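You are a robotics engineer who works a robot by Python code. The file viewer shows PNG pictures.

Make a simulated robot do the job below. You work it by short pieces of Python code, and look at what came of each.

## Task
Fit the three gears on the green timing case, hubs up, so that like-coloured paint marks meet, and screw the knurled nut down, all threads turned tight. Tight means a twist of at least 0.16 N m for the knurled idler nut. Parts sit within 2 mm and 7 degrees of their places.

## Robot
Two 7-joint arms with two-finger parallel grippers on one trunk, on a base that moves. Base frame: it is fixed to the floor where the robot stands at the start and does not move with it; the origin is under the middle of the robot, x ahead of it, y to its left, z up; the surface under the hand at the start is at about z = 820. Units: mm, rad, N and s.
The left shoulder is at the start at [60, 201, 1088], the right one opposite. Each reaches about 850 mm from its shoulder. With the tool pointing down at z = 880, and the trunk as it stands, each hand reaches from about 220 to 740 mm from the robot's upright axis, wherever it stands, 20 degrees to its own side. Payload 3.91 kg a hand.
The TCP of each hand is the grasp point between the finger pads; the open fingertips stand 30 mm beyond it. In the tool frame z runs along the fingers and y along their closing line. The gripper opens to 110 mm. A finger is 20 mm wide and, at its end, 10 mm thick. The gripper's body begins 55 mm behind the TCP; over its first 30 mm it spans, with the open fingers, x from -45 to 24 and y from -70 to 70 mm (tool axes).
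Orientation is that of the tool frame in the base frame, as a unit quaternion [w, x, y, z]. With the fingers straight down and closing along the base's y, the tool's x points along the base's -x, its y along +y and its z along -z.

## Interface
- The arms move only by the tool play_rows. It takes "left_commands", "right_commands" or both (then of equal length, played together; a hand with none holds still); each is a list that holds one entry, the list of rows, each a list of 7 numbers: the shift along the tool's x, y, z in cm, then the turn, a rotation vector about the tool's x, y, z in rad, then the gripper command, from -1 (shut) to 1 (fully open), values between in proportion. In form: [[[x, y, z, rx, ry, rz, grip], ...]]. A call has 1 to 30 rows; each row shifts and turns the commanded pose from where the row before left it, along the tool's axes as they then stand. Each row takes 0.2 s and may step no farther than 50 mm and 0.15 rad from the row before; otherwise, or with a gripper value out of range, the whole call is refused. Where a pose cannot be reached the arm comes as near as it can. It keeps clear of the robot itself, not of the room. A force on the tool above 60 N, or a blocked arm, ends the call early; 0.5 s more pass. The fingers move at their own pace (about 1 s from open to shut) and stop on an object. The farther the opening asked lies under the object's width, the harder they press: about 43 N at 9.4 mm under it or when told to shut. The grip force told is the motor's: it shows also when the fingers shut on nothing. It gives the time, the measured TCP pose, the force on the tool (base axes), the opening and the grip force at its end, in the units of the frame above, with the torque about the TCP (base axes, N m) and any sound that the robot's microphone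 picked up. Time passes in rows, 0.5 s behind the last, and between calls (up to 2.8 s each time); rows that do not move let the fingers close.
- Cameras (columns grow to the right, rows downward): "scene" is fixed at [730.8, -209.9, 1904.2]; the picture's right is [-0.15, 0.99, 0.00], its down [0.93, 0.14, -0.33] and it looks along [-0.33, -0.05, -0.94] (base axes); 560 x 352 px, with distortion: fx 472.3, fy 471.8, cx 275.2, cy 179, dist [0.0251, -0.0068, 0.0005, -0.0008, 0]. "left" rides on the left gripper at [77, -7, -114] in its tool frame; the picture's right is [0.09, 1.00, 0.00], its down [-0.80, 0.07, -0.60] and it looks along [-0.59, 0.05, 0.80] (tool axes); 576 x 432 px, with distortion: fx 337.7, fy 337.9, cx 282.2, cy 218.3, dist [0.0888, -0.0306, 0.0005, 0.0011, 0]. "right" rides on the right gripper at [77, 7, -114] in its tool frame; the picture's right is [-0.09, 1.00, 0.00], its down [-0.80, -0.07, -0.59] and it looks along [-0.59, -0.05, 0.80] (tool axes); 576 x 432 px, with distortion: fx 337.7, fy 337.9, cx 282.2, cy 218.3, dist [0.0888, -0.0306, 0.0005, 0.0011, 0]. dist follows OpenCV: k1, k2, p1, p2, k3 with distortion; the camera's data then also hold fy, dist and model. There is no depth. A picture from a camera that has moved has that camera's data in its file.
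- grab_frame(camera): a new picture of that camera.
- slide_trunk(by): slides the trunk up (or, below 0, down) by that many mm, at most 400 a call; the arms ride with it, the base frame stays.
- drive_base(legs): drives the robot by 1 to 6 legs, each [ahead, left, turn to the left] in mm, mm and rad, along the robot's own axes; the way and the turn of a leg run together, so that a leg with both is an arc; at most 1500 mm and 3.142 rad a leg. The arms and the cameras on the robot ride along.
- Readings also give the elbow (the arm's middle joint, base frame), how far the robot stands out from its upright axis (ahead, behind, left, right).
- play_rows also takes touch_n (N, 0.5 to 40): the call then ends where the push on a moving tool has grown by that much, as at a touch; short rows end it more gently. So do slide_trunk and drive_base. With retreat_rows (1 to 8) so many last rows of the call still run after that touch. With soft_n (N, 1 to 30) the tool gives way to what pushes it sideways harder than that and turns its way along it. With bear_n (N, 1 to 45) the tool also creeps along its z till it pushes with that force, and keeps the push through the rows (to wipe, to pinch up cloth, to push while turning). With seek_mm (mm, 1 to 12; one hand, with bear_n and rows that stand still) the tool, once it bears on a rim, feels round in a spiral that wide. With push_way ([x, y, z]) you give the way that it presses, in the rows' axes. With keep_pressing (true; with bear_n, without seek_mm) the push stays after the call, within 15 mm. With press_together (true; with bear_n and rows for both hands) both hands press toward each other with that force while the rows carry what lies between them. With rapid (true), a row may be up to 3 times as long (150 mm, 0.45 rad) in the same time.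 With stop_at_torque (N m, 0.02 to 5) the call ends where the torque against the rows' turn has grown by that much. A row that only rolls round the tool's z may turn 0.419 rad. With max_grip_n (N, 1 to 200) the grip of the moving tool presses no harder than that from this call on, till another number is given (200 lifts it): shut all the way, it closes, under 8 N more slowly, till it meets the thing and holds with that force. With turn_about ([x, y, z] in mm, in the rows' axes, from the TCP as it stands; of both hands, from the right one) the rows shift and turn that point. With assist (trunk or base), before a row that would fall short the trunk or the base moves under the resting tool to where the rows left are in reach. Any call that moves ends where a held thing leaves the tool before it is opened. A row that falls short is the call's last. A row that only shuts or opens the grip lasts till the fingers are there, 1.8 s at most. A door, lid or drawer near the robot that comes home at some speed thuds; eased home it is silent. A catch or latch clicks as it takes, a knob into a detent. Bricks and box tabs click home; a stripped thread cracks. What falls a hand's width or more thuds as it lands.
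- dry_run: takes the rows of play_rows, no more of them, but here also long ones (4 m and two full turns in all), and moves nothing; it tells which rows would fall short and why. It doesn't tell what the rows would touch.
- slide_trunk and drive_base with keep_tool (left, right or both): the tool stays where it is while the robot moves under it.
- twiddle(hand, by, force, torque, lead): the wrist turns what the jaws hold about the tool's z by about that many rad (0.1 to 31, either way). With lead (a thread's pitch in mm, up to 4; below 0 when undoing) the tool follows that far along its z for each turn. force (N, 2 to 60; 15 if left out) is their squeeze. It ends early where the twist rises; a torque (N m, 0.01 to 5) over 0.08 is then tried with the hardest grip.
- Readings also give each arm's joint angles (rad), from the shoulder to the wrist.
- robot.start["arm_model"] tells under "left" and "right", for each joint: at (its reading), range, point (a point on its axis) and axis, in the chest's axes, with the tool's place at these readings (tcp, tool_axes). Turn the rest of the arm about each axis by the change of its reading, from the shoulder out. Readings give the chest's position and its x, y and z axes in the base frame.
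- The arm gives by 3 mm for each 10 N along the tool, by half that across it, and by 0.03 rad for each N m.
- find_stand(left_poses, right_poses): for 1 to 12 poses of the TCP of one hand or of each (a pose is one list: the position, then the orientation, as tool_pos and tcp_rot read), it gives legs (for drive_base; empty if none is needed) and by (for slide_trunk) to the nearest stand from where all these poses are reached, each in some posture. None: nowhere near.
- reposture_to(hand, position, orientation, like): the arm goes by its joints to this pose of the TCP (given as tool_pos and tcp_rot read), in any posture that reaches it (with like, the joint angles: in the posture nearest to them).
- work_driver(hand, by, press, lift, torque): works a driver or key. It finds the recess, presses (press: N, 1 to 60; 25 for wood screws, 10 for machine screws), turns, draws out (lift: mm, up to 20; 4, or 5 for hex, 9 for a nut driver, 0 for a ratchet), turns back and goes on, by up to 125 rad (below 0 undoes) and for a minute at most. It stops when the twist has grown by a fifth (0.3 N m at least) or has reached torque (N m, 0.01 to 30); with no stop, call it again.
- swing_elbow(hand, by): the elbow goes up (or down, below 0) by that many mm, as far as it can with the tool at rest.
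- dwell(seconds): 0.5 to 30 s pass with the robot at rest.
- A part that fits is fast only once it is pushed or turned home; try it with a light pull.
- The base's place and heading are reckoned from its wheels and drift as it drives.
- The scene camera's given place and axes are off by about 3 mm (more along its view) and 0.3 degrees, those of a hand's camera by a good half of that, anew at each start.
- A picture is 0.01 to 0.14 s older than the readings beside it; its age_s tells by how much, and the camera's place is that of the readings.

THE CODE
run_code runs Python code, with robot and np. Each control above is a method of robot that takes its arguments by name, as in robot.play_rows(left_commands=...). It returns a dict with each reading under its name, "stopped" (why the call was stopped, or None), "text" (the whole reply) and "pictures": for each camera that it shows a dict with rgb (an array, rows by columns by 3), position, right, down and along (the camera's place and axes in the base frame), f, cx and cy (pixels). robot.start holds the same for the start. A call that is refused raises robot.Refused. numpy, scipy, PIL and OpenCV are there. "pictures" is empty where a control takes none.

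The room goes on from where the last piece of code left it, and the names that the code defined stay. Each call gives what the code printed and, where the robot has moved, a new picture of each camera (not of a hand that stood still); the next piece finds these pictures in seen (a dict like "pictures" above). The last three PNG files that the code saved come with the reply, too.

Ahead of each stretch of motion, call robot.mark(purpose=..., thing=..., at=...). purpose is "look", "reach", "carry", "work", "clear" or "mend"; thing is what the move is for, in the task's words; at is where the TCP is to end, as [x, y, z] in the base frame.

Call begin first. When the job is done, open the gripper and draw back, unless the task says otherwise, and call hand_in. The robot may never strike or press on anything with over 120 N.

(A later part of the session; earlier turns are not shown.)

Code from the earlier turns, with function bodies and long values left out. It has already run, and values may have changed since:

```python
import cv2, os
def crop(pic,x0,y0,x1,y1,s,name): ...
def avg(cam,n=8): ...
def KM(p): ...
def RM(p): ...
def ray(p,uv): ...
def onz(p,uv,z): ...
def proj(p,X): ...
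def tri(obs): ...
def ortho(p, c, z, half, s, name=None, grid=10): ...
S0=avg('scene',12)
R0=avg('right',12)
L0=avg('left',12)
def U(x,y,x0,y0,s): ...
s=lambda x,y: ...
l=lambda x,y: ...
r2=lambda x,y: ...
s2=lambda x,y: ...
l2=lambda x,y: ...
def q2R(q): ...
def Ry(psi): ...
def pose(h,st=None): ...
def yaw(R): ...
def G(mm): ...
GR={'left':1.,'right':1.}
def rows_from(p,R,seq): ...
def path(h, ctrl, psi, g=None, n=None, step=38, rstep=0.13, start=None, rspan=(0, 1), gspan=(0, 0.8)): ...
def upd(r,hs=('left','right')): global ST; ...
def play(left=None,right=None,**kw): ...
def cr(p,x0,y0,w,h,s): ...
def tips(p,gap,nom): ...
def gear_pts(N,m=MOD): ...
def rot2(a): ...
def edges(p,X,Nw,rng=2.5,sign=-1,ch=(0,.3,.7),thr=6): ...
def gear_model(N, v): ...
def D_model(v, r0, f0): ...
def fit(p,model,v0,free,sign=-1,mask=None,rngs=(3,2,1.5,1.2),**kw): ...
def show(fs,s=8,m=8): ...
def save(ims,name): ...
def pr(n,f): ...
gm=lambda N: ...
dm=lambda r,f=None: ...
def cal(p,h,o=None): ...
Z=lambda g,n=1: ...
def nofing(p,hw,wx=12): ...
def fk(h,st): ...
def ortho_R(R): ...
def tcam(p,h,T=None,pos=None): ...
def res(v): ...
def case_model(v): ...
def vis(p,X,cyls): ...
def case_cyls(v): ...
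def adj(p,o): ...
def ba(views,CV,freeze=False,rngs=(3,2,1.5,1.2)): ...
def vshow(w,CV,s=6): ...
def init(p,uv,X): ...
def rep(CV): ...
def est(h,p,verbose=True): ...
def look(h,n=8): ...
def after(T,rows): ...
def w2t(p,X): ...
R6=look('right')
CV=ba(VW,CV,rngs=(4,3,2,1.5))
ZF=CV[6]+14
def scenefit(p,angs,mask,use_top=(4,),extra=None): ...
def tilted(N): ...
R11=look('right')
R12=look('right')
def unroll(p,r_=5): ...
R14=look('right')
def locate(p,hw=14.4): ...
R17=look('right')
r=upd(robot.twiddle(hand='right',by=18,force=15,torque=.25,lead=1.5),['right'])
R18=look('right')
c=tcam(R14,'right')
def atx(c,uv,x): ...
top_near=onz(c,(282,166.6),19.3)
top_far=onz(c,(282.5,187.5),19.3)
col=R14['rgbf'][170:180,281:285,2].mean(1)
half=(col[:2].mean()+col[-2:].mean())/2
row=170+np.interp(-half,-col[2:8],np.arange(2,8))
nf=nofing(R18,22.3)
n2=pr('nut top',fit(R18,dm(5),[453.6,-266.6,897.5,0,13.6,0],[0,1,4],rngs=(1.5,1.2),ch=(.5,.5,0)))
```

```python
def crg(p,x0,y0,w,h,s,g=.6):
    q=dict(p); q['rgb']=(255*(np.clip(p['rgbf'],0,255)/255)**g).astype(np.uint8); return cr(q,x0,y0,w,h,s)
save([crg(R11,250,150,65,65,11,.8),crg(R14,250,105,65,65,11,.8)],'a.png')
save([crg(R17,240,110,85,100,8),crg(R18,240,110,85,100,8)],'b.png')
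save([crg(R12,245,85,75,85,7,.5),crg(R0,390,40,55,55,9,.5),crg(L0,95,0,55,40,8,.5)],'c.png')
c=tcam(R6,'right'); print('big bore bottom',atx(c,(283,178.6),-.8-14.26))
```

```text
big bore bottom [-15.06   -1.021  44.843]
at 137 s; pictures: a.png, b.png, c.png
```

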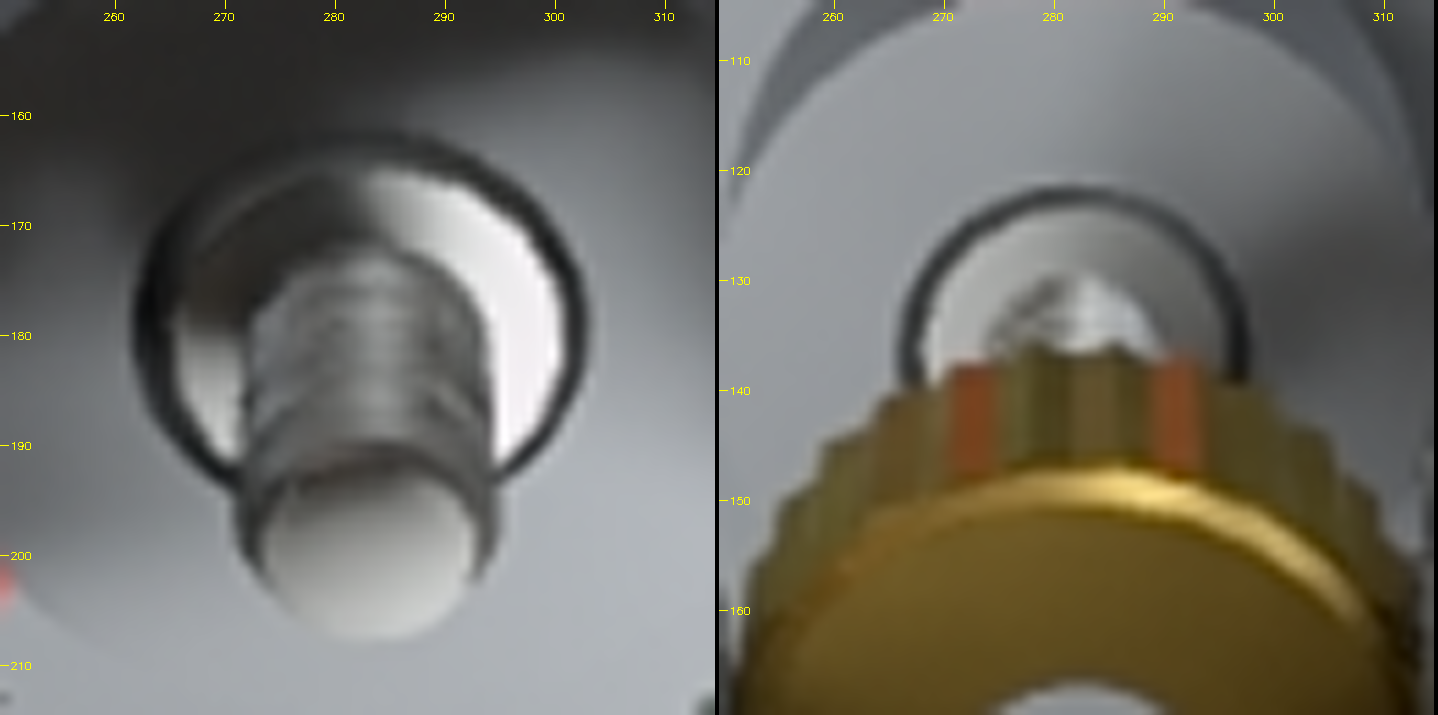

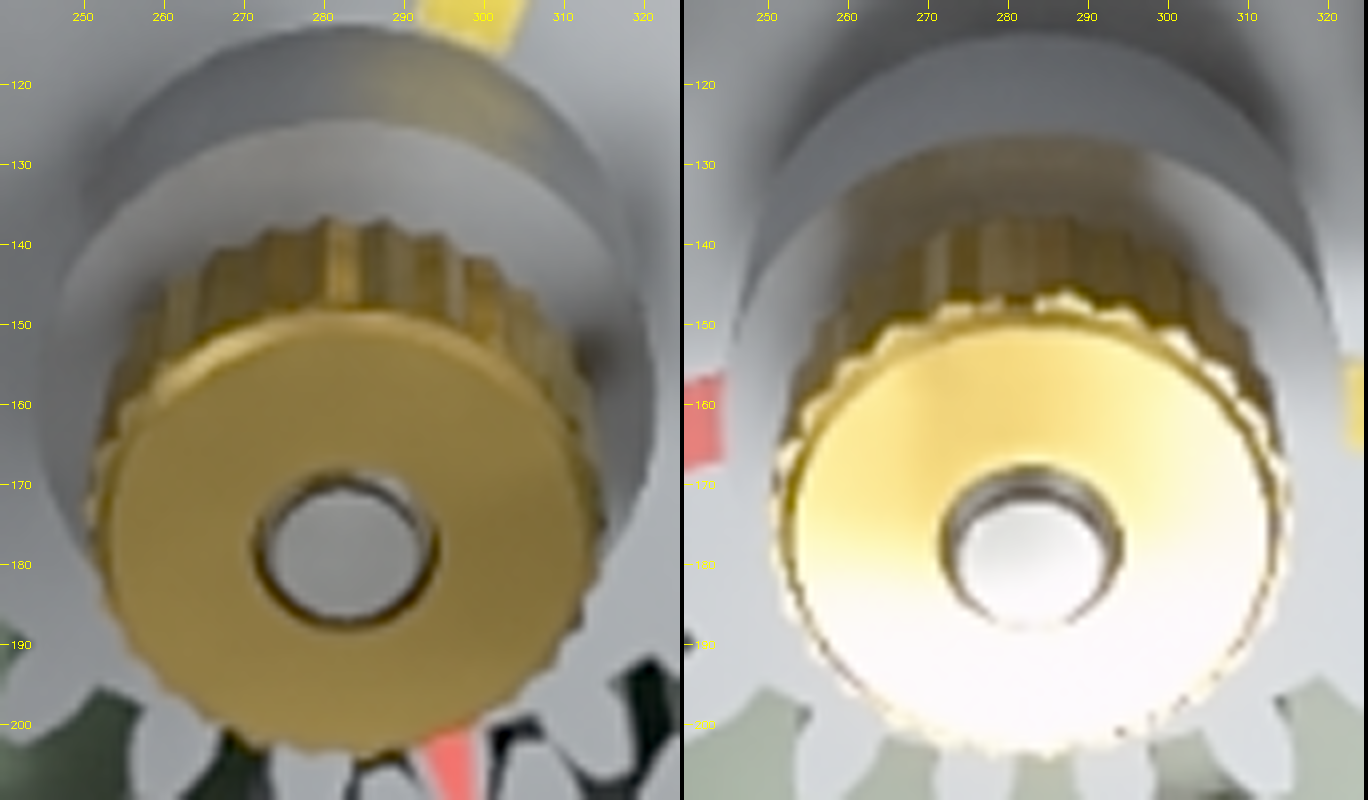

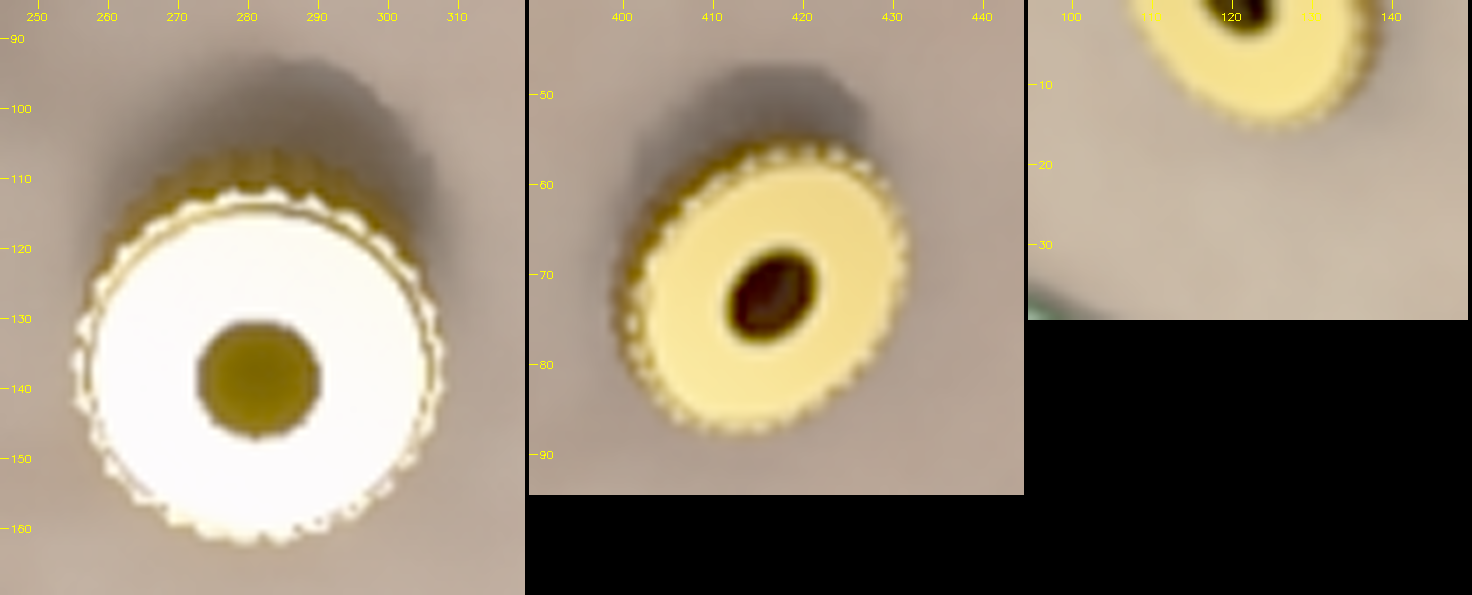

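```python
GR['right']=G(45); T=R18['tool']
robot.mark(purpose='clear',thing='knurled nut',at=[370,-290,1070])
rows=path('right',[(T[0][0],T[0][1],1020),(370,-290,1070)],-4,1.,start=T,gspan=(.25,.9),step=32)
r=play(right=rows)
R19=look('right'); S2=look('scene')
F=scenefit(R19,[-108.9,78.9],lambda X,N,E:(E[:,1]<240)&nofing(R19,55)(X,N,E),use_top=(3,4)); q=F['p']
i1=pr('idler',fit(q,gm(22),[CV[2],CV[3],ZF,65.8,0,0.056,0.165],[0,1,3],thr=6,rngs=(1.5,1.2)))
save([cr(R19,170,70,250,150,5)],'a.png'); save([cr(S2,185,175,140,90,7)],'b.png')
print('case shift px',cv2.phaseCorrelate(S0['rgbf'][246:262,195:320,1].astype(float),S2['rgbf'][246:262,195:320,1].astype(float)))
```

```text
t 139.4 stopped: None {"right joints allow a turn about the tool's z of": [2.793, -3.142]}
  right [ 369.7 -289.7 1069. ] yaw -4.13 z [ 0.002 -0.    -1.   ] F [-0.9, -0.1, 0.1] M [-0.02, 0.01, -0.01] gap 108.9 0.1 q [-0.274, 0.079, -0.358, 1.934, -0.354, 1.127, 0.141]
est [ 368.756 -289.459 1069.446] yaw -4.13 [ 0.001  0.001 -1.   ] | [ 0.944 -0.241 -0.446] [-1.295  0.465  0.888] [ 0.352 -0.223 -0.442]
scenefit [   0.379   -0.553   -0.238    0.67    -1.457   -3.044 -109.057   78.703   -0.46    -0.103    0.065   -0.087   -0.068] n 339 marks: big 99.07 small 247.45
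idler [ 453.133 -266.63   867.568   65.645    0.       0.056    0.165] n 107 rms 0.18
case shift px ((0.4444885575535551, -0.0018842265837104577), 0.9239435427677586)
at 139 s; pictures: scene, right, a.png, b.png
```

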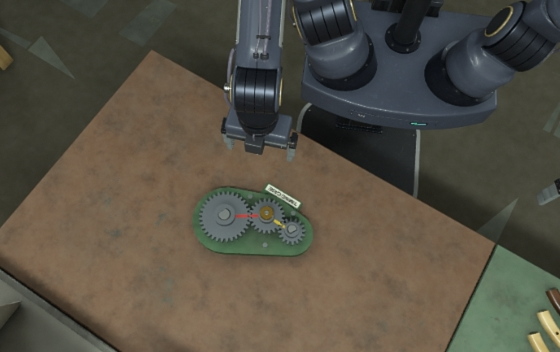

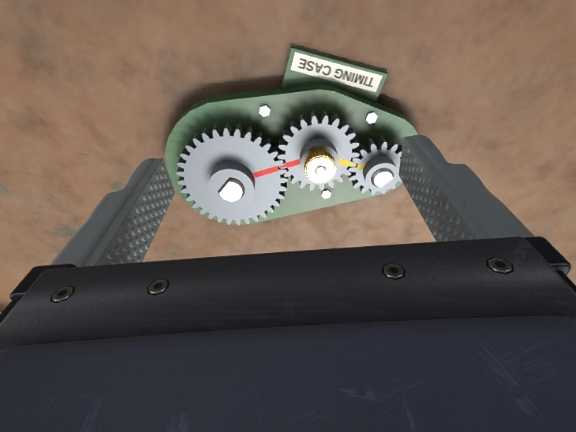

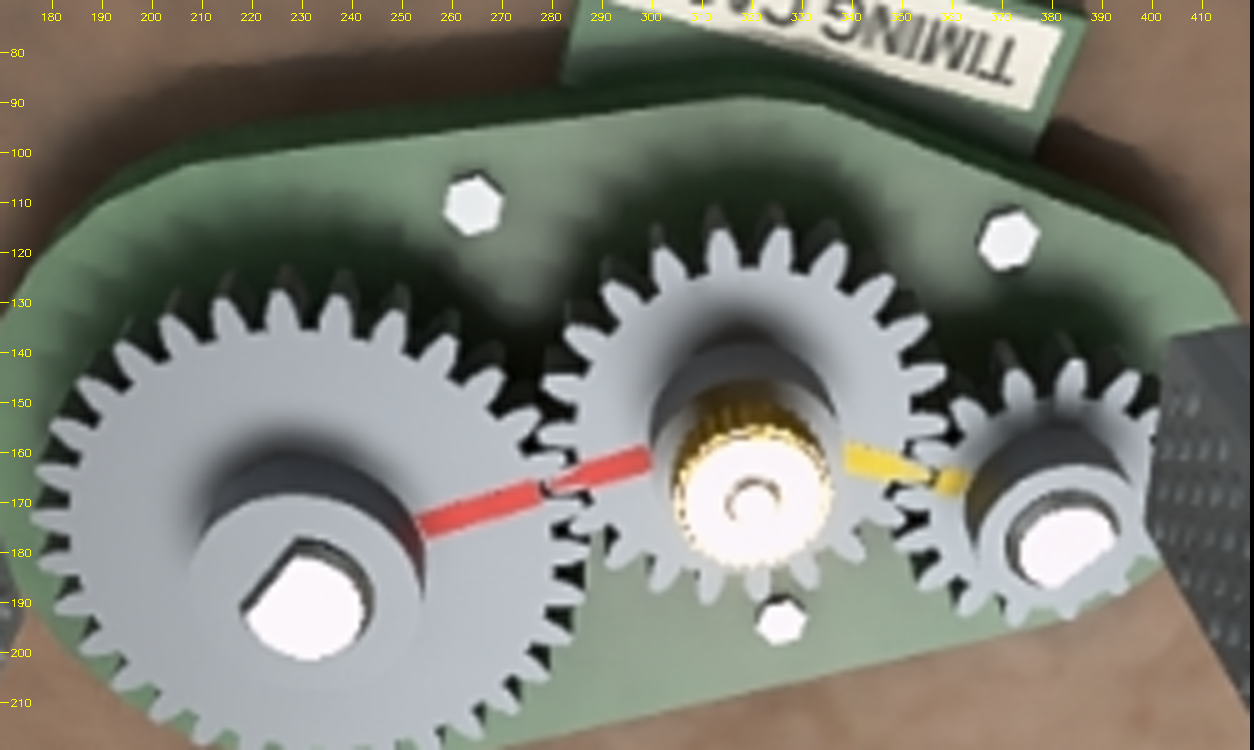

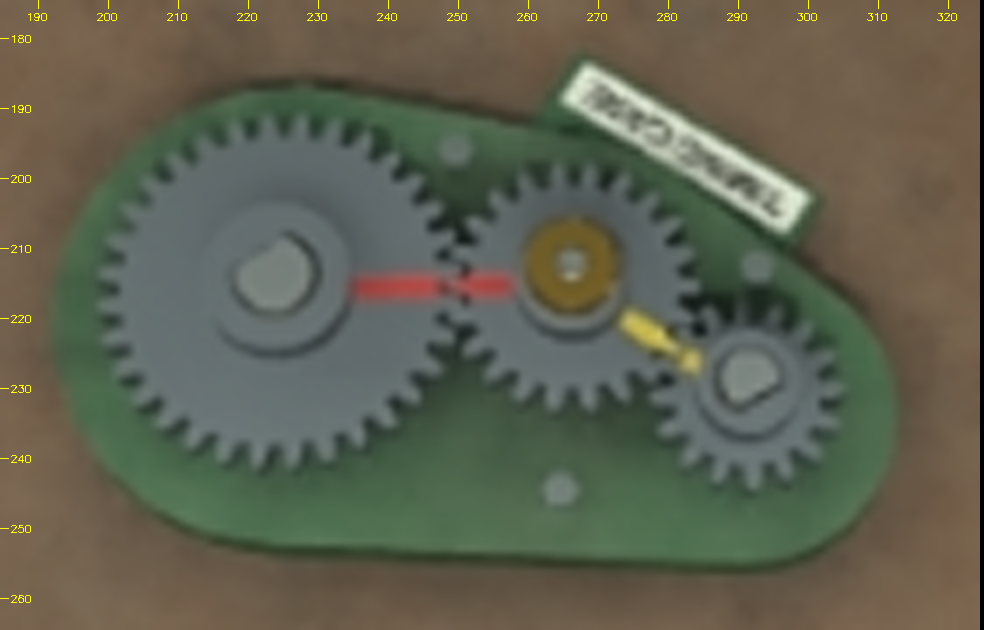

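Request:
hand_in()

```text
Handed in.
```

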